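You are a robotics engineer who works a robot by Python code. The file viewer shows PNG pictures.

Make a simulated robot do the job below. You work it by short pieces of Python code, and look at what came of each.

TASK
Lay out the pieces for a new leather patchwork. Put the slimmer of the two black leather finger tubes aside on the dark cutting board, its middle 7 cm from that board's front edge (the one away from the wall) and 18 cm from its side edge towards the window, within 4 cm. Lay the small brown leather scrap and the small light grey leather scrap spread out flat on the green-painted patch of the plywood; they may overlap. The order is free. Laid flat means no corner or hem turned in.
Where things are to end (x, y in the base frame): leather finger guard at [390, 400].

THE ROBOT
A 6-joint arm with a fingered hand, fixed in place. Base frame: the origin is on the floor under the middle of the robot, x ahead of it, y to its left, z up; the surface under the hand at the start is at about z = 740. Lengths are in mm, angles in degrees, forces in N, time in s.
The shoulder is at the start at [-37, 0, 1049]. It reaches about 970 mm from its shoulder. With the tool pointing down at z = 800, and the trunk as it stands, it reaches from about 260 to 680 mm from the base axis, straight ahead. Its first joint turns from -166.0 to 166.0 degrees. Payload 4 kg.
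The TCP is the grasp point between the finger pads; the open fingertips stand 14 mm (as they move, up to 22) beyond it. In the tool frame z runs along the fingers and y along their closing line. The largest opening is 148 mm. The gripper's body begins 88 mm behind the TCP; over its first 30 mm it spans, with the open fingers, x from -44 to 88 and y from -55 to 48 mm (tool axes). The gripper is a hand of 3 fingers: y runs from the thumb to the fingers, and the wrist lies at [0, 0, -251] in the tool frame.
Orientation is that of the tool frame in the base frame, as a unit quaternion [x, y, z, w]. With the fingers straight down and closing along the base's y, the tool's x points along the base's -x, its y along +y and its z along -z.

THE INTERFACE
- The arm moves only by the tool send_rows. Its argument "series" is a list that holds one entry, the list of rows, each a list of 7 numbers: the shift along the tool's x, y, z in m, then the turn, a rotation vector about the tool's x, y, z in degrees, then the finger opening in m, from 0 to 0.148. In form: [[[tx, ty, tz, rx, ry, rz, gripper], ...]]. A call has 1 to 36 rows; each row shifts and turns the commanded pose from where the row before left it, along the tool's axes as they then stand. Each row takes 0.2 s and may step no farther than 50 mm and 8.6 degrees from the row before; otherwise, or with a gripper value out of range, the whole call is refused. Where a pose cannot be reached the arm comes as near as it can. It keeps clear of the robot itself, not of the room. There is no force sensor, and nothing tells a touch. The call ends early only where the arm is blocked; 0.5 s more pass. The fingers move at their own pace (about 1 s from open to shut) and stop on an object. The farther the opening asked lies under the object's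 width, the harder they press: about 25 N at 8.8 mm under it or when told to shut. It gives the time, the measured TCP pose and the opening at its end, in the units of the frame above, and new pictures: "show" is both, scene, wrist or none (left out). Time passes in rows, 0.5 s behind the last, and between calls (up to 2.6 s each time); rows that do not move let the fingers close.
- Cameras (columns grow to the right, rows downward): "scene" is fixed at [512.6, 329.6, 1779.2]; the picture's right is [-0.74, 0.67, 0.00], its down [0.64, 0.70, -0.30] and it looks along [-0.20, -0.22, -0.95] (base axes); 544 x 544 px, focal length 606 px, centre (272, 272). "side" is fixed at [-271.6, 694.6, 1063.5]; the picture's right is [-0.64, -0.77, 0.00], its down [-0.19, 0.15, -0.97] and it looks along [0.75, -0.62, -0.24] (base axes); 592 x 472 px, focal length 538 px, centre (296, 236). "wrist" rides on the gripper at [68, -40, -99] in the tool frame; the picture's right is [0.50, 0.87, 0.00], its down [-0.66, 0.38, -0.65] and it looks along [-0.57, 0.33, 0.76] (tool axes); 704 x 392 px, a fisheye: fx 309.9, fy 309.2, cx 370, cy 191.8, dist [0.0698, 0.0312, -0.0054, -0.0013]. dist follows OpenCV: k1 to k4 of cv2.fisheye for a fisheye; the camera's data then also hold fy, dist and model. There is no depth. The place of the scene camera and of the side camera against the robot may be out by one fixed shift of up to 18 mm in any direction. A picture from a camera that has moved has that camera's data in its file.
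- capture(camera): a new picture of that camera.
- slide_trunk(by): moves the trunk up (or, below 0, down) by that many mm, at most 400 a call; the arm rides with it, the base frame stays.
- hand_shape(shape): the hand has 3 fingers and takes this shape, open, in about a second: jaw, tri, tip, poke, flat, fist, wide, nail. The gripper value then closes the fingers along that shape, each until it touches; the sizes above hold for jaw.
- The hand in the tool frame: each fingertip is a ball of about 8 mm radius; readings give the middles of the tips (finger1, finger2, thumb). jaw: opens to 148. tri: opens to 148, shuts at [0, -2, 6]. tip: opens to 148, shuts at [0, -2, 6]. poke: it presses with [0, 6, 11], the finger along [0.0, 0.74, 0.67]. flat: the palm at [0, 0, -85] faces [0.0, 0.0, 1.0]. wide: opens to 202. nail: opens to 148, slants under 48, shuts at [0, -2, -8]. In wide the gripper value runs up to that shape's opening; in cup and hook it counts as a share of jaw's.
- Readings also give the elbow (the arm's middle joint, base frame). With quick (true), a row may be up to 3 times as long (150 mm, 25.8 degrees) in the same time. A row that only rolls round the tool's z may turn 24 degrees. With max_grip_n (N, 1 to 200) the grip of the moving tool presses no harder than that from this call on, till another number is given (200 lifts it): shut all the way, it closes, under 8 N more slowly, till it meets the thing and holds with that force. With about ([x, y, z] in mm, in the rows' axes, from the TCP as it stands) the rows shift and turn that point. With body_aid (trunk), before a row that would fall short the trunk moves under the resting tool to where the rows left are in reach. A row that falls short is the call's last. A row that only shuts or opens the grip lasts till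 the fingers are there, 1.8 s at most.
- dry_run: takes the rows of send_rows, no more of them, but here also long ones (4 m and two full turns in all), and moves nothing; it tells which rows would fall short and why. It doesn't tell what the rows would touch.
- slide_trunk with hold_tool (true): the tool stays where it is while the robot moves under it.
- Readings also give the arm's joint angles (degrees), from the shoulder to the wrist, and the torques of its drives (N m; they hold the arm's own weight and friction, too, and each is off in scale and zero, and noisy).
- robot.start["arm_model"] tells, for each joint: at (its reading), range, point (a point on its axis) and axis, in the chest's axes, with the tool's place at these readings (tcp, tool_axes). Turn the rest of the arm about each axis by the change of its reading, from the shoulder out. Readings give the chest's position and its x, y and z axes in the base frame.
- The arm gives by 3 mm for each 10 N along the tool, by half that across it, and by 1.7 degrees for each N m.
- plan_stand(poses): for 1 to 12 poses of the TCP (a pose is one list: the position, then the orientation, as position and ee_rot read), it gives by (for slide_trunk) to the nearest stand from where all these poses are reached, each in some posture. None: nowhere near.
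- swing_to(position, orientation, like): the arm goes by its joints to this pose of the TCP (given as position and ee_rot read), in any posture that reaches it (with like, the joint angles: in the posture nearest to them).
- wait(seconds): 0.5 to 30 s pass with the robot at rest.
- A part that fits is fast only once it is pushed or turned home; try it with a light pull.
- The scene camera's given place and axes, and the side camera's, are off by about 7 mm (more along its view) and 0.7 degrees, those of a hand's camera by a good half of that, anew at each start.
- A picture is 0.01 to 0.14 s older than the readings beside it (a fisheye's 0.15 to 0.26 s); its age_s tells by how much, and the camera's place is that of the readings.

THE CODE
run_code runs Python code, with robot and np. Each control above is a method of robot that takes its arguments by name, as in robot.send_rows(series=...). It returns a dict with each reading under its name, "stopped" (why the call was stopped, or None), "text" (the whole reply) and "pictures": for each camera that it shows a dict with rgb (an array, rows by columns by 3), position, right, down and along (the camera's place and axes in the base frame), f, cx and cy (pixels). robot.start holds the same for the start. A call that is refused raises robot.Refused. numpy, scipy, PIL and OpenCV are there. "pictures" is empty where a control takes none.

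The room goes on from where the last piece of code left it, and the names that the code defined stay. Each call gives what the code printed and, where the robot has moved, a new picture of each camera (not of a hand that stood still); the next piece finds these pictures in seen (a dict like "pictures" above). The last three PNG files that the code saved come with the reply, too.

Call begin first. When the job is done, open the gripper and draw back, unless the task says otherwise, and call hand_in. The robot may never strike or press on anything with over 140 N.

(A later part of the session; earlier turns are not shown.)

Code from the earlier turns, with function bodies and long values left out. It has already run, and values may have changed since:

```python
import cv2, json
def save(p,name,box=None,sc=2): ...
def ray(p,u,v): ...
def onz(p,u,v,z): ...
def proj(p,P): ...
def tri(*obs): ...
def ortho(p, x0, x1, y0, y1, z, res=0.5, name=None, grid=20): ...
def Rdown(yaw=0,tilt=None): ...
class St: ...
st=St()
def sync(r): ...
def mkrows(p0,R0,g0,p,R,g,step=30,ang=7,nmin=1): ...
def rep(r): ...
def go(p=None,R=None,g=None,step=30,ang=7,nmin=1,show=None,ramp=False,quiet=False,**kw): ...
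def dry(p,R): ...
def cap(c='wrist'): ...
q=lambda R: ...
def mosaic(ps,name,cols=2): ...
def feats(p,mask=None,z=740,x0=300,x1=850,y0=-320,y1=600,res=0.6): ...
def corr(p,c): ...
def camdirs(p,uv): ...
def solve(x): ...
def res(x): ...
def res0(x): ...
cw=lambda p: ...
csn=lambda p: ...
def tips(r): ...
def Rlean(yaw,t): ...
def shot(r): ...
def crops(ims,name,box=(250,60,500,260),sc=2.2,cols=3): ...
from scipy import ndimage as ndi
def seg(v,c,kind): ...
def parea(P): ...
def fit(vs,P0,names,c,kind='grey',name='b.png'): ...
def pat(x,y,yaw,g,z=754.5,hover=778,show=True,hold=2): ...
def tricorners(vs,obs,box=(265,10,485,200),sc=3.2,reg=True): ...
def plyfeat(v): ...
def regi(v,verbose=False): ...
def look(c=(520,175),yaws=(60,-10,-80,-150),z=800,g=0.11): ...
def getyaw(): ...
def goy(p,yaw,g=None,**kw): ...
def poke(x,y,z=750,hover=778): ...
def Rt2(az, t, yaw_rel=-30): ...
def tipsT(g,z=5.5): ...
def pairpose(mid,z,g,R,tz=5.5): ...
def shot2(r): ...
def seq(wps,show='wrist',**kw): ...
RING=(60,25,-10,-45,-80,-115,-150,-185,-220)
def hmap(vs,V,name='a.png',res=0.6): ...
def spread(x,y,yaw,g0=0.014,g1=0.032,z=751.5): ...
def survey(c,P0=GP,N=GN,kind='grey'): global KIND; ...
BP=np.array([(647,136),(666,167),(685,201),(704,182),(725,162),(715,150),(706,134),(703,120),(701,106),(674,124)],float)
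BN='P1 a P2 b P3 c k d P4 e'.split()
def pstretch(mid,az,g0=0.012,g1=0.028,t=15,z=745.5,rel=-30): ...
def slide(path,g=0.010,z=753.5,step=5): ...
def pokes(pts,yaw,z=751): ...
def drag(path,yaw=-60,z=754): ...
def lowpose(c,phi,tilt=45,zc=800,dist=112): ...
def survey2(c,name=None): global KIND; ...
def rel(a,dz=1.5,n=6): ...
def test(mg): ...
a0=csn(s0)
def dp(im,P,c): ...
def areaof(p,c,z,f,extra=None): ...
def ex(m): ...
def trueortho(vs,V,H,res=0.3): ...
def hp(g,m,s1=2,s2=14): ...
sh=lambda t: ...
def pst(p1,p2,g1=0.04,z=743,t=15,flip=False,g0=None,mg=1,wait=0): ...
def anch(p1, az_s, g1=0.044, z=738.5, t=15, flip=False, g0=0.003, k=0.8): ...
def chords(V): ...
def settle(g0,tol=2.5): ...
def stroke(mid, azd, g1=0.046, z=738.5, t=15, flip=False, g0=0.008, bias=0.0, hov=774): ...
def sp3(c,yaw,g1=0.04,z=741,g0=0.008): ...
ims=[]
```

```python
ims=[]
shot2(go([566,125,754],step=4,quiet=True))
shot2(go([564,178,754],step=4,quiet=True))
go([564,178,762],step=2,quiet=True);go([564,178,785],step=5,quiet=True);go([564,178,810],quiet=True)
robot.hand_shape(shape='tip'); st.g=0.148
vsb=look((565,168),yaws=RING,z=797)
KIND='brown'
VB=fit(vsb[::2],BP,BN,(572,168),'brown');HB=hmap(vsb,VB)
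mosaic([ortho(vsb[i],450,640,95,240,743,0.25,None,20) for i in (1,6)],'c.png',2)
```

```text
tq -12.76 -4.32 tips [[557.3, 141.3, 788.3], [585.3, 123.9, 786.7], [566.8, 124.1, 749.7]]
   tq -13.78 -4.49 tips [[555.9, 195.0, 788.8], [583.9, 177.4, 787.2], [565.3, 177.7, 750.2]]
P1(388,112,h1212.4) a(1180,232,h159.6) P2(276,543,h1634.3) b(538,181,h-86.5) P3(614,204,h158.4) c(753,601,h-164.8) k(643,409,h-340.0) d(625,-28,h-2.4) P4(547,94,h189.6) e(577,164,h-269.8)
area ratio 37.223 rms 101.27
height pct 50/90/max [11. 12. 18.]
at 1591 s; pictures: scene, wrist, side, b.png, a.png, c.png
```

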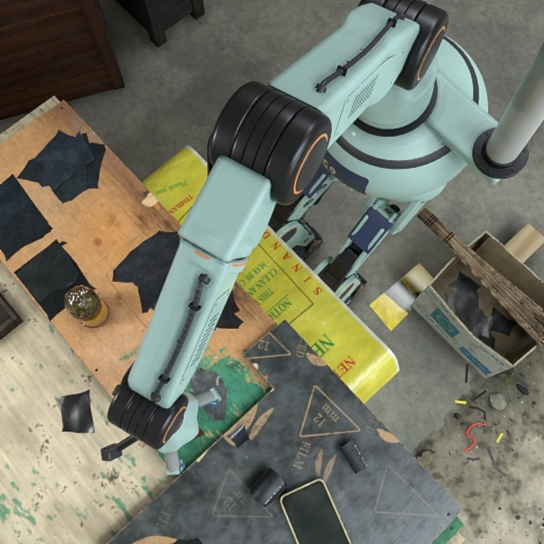

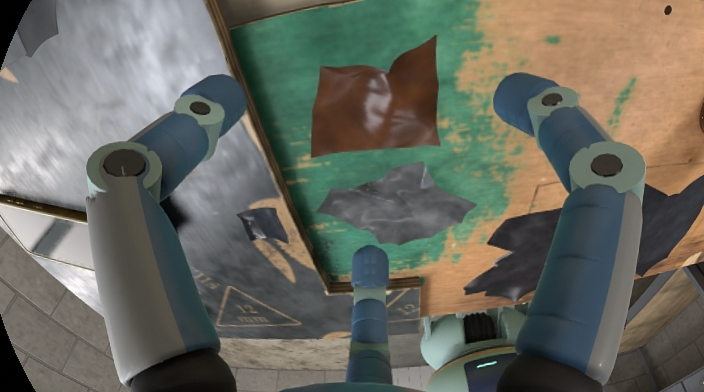

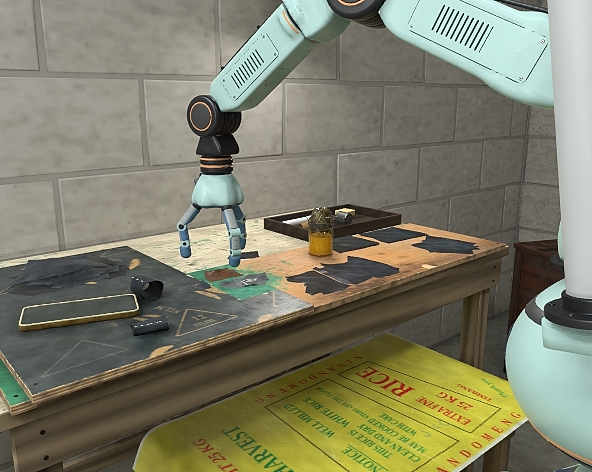

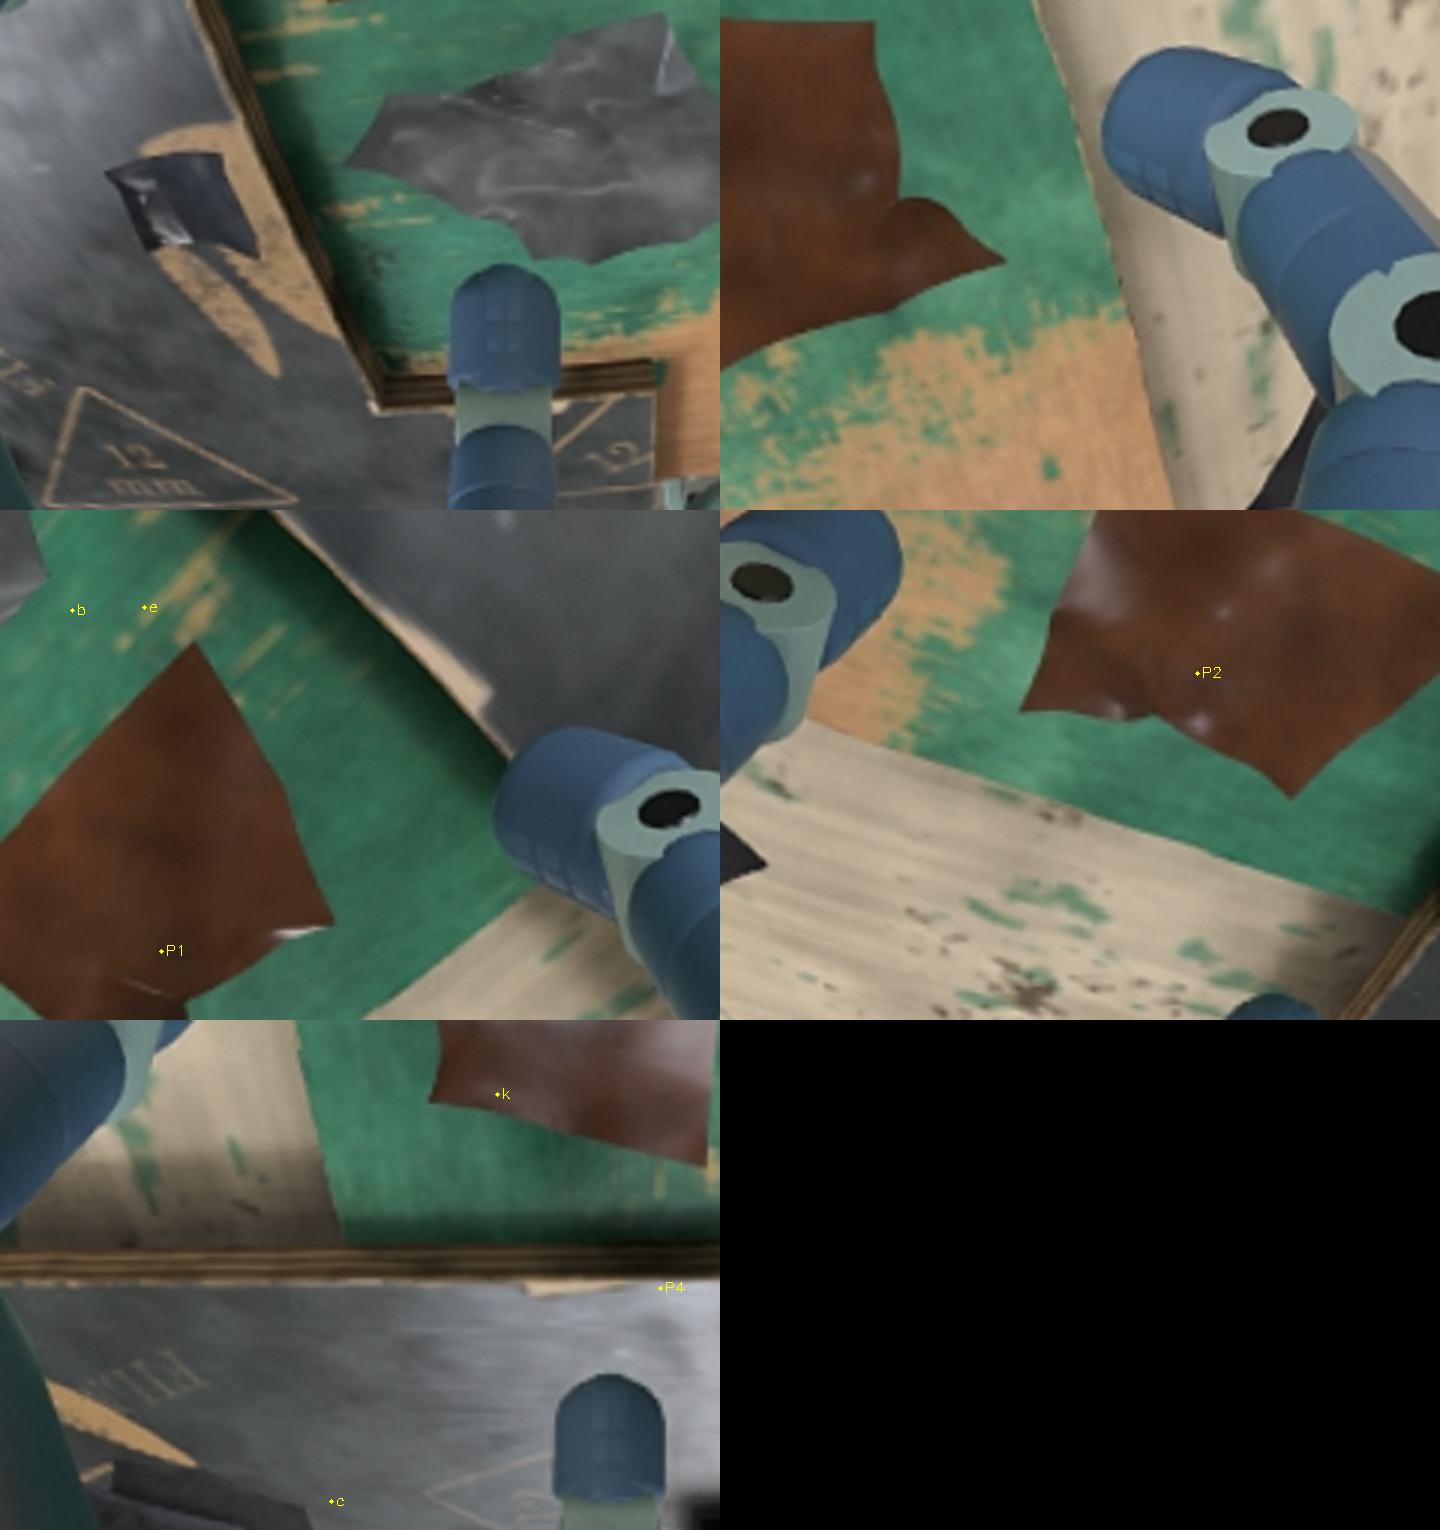

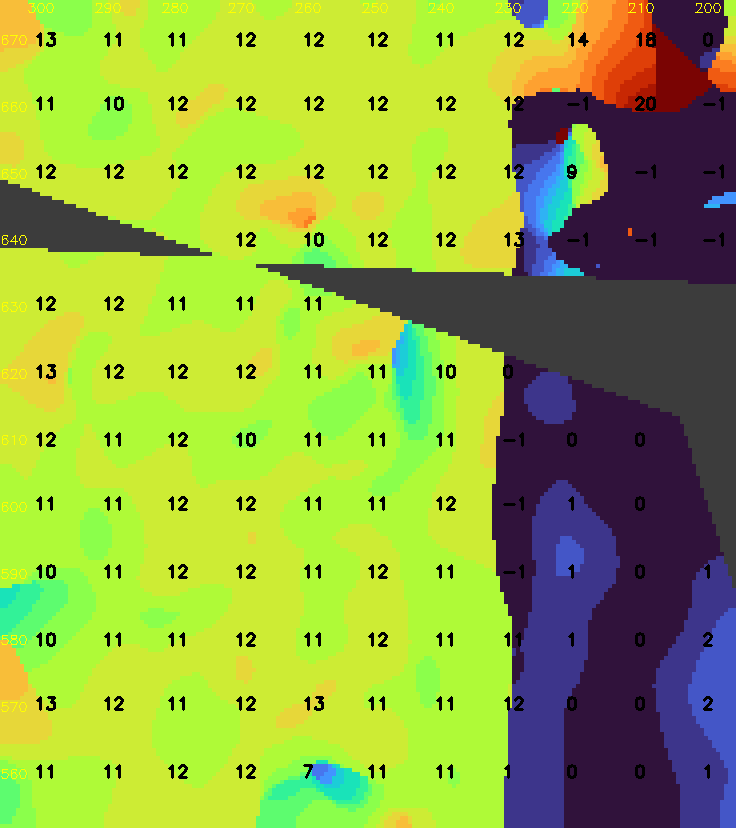

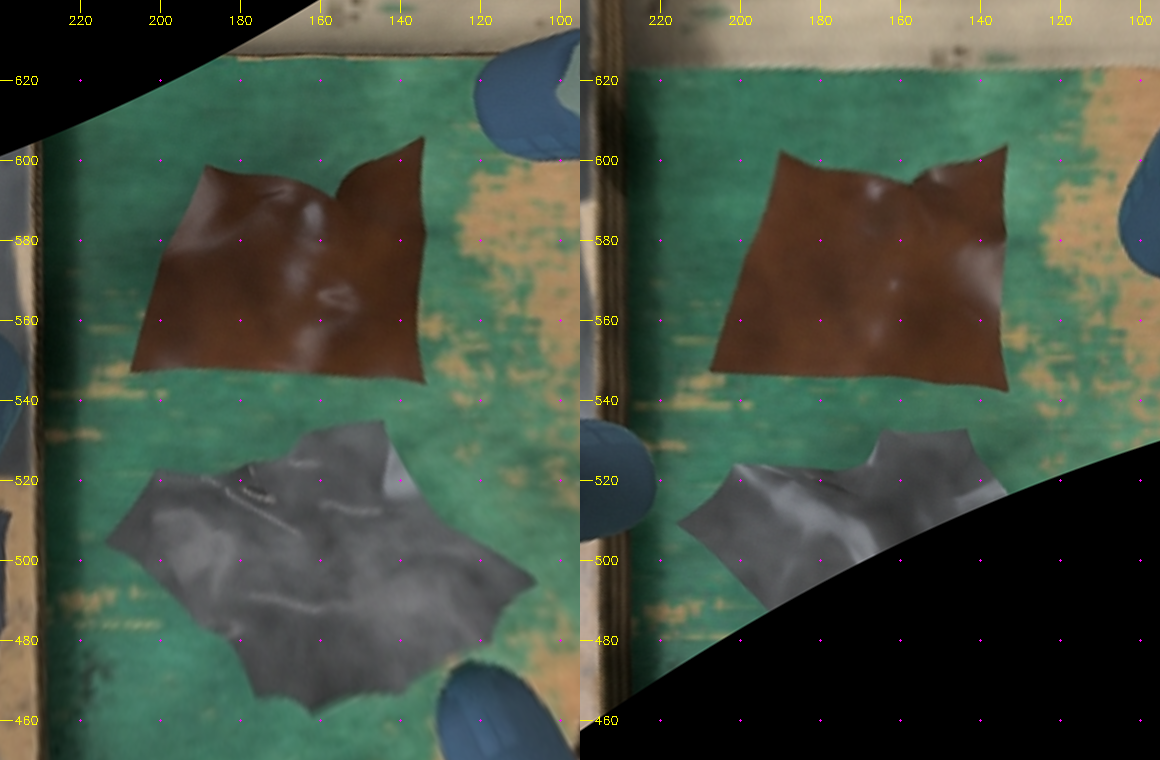

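```python
seg0=seg
def seg(v,c,kind):
    if kind=='grey': return seg0(v,c,kind)
    i=cv2.GaussianBlur(v['rgb'],(0,0),0.6).astype(float);R,G,B=i[...,0],i[...,1],i[...,2]
    m=((R-G)/(R+G)>0.0)&((G<100)|((R-B)<35))
    roi=np.zeros(m.shape,np.uint8);cv2.fillPoly(roi,[proj(v,np.array([[538,126,742],[538,214,742],[614,214,742],[614,126,742.]])).astype(np.int32)],1)
    m=cv2.morphologyEx((m&(roi>0)).astype(np.uint8),cv2.MORPH_OPEN,np.ones((3,3),np.uint8))
    lab,n=ndi.label(ndi.binary_fill_holes(m));return lab==(np.argmax(np.bincount(lab.ravel())[1:])+1)
VB=fit(vsb[::2],BP,BN,(572,168),'brown');HB=hmap(vsb,VB)
```

```text
code127:5: RuntimeWarning: invalid value encountered in divide
  m=((R-G)/(R+G)>0.0)&((G<100)|((R-B)<35))
P1(544,134,h0.4) a(547,169,h1.2) P2(548,207,h2.1) b(573,200,h1.3) P3(598,189,h5.6) c(596,172,h4.0) k(592,158,h5.9) d(599,149,h2.2) P4(604,134,h0.4) e(571,135,h2.0)
area ratio 0.925 rms 0.54
height pct 50/90/max [2. 4. 5.]
at 1591 s; pictures: b.png, a.png
```

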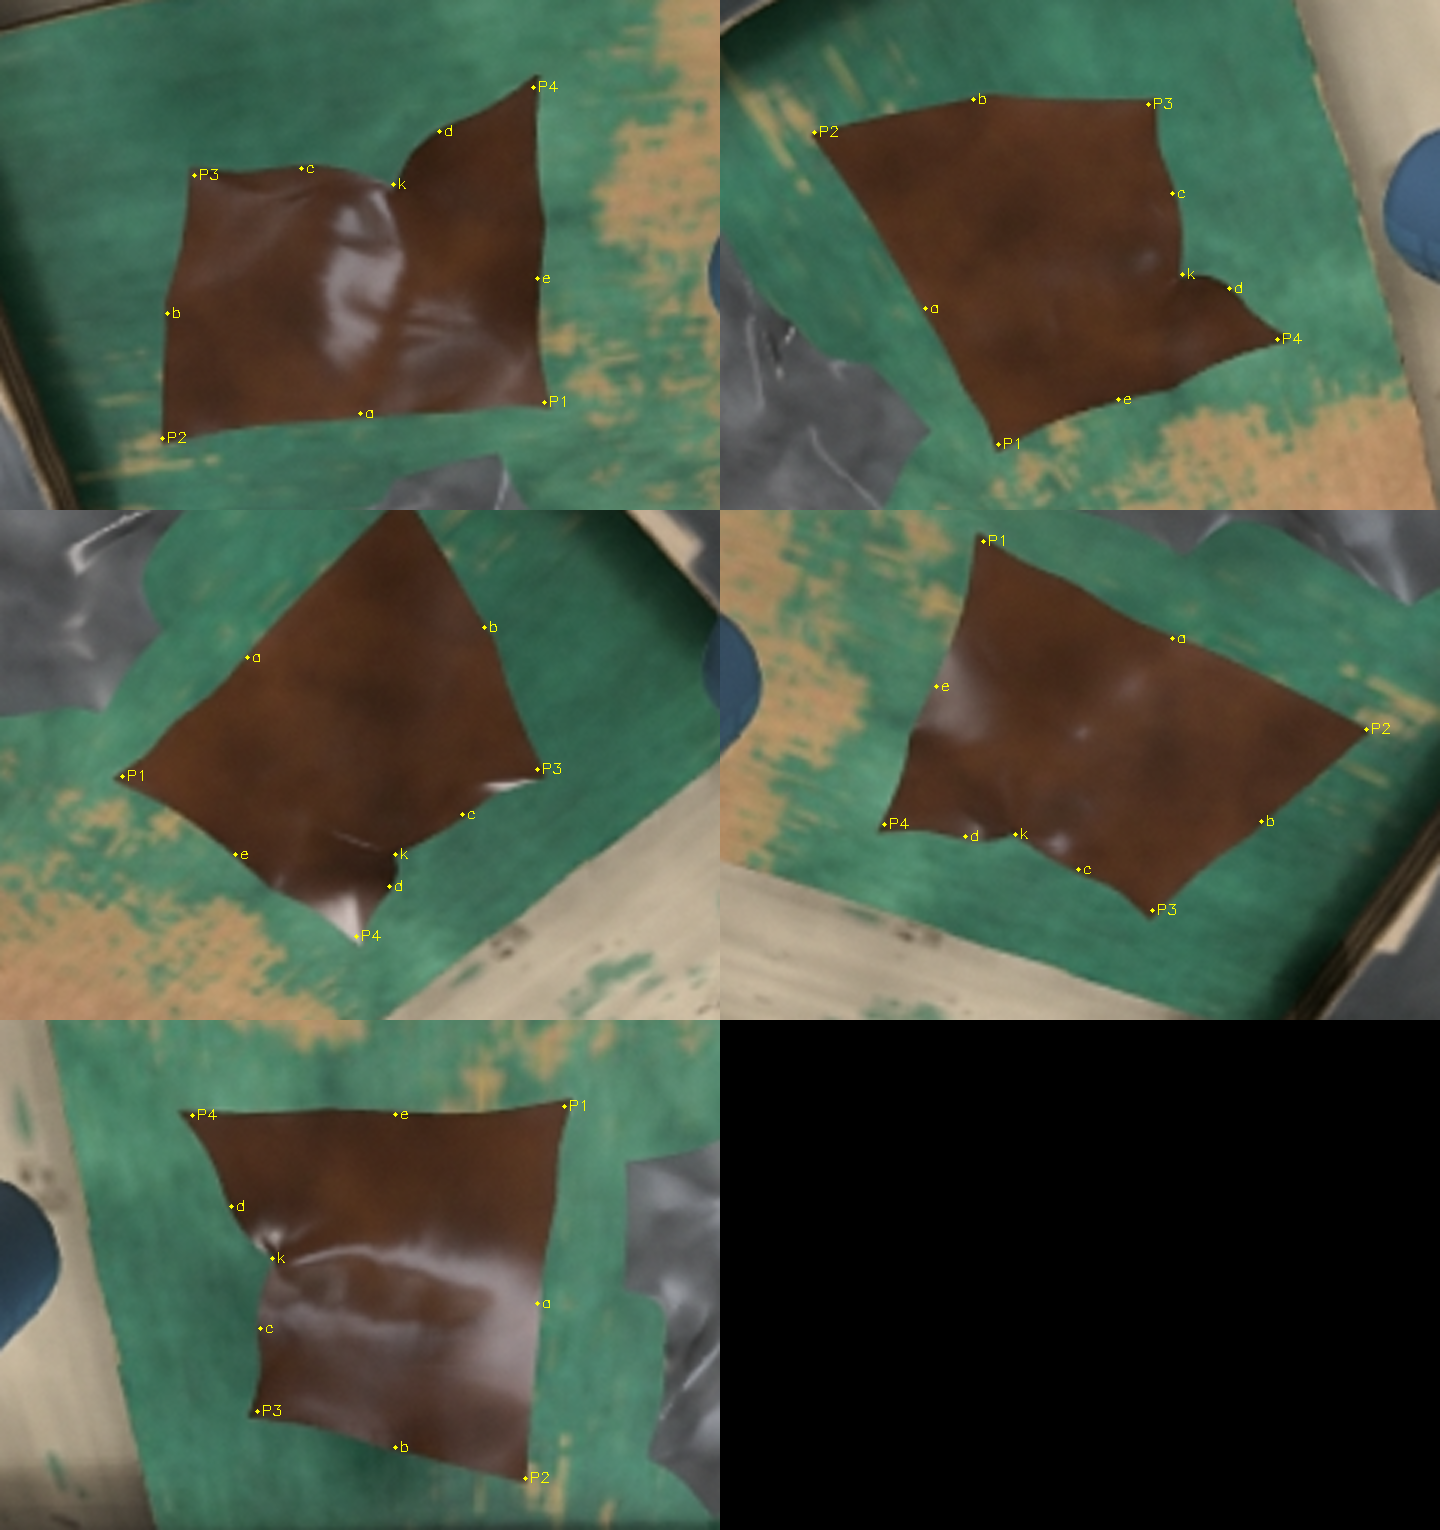

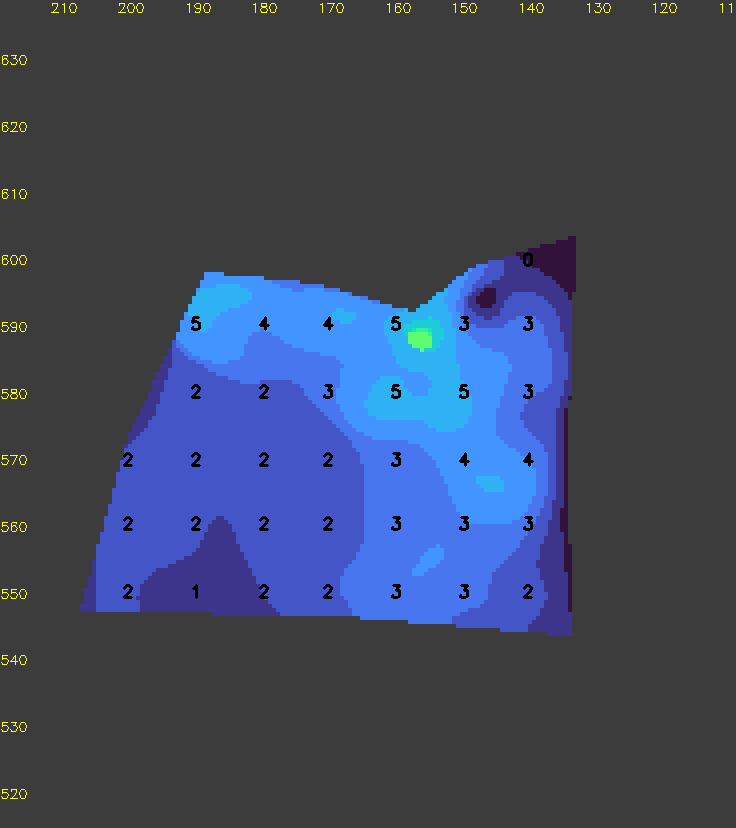

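```python
go([550,165,880],quiet=True)
goy([470,60,940],-100)
goy([380,-120,960],-10,g=0.148)
robot.hand_shape(shape='jaw'); st.g=0.148
r=robot.wait(seconds=3)
s1=cap('scene'); a1=csn(s1)
o0=ortho(a0,300,900,-420,620,745,1.3,None,100);o1=ortho(a1,300,900,-420,620,745,1.3,None,100)
mosaic([o0,o1],'a.png',1)
ortho(a1,300,650,90,620,752,0.5,'b.png',50)
print(r['position'],r['finger_gap'])
```

```text
[381.8, -117.2, 959.0] 147.5
at 1603 s; pictures: scene, wrist, side, a.png, b.png
```

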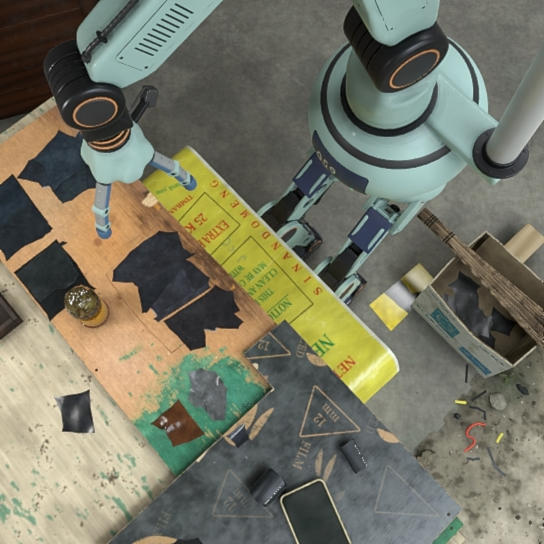

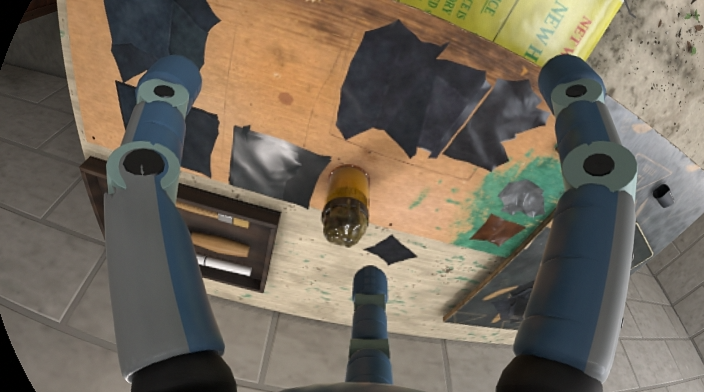

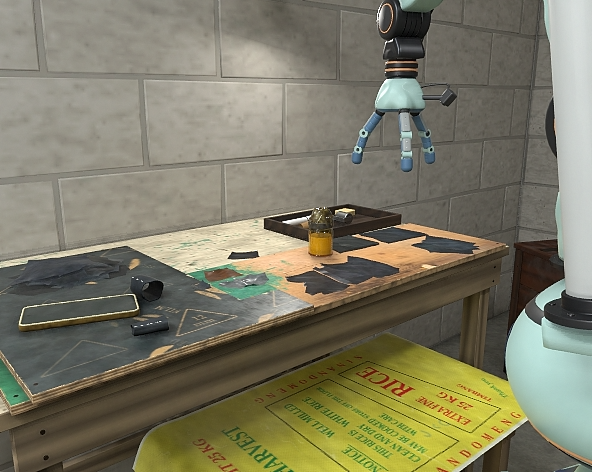

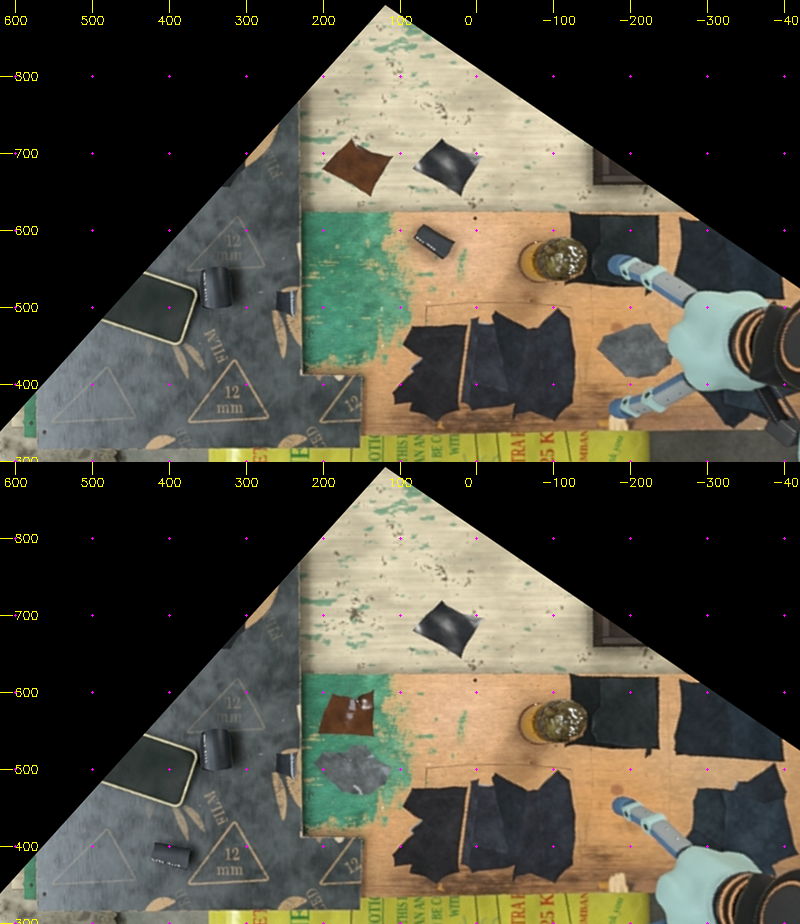

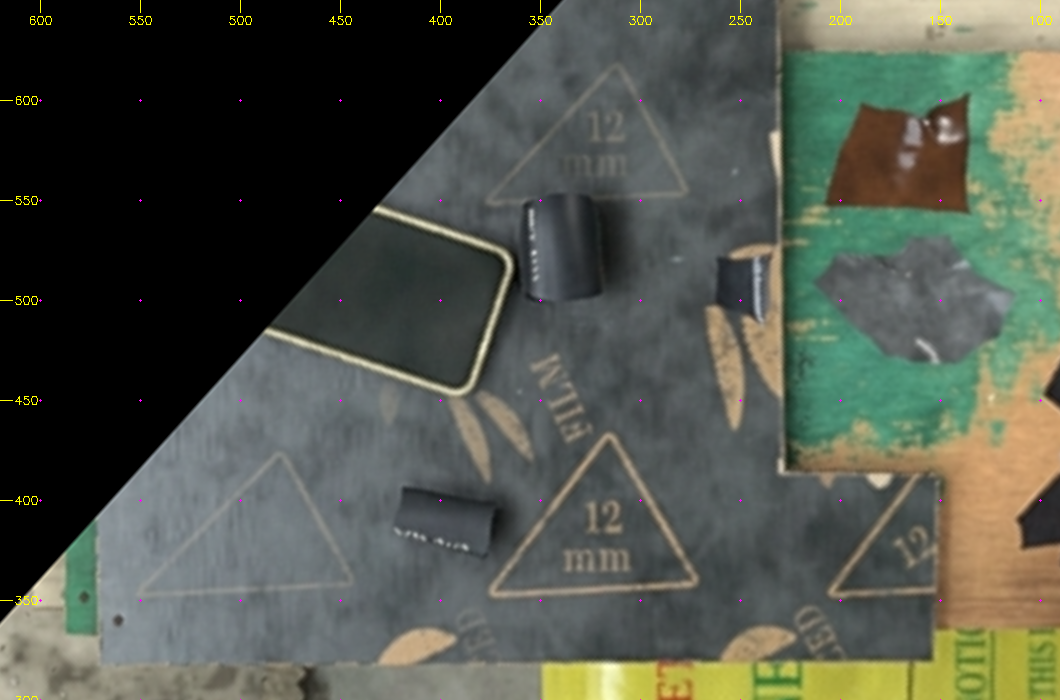

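Request:
hand_in()

```text
Handed in.
```

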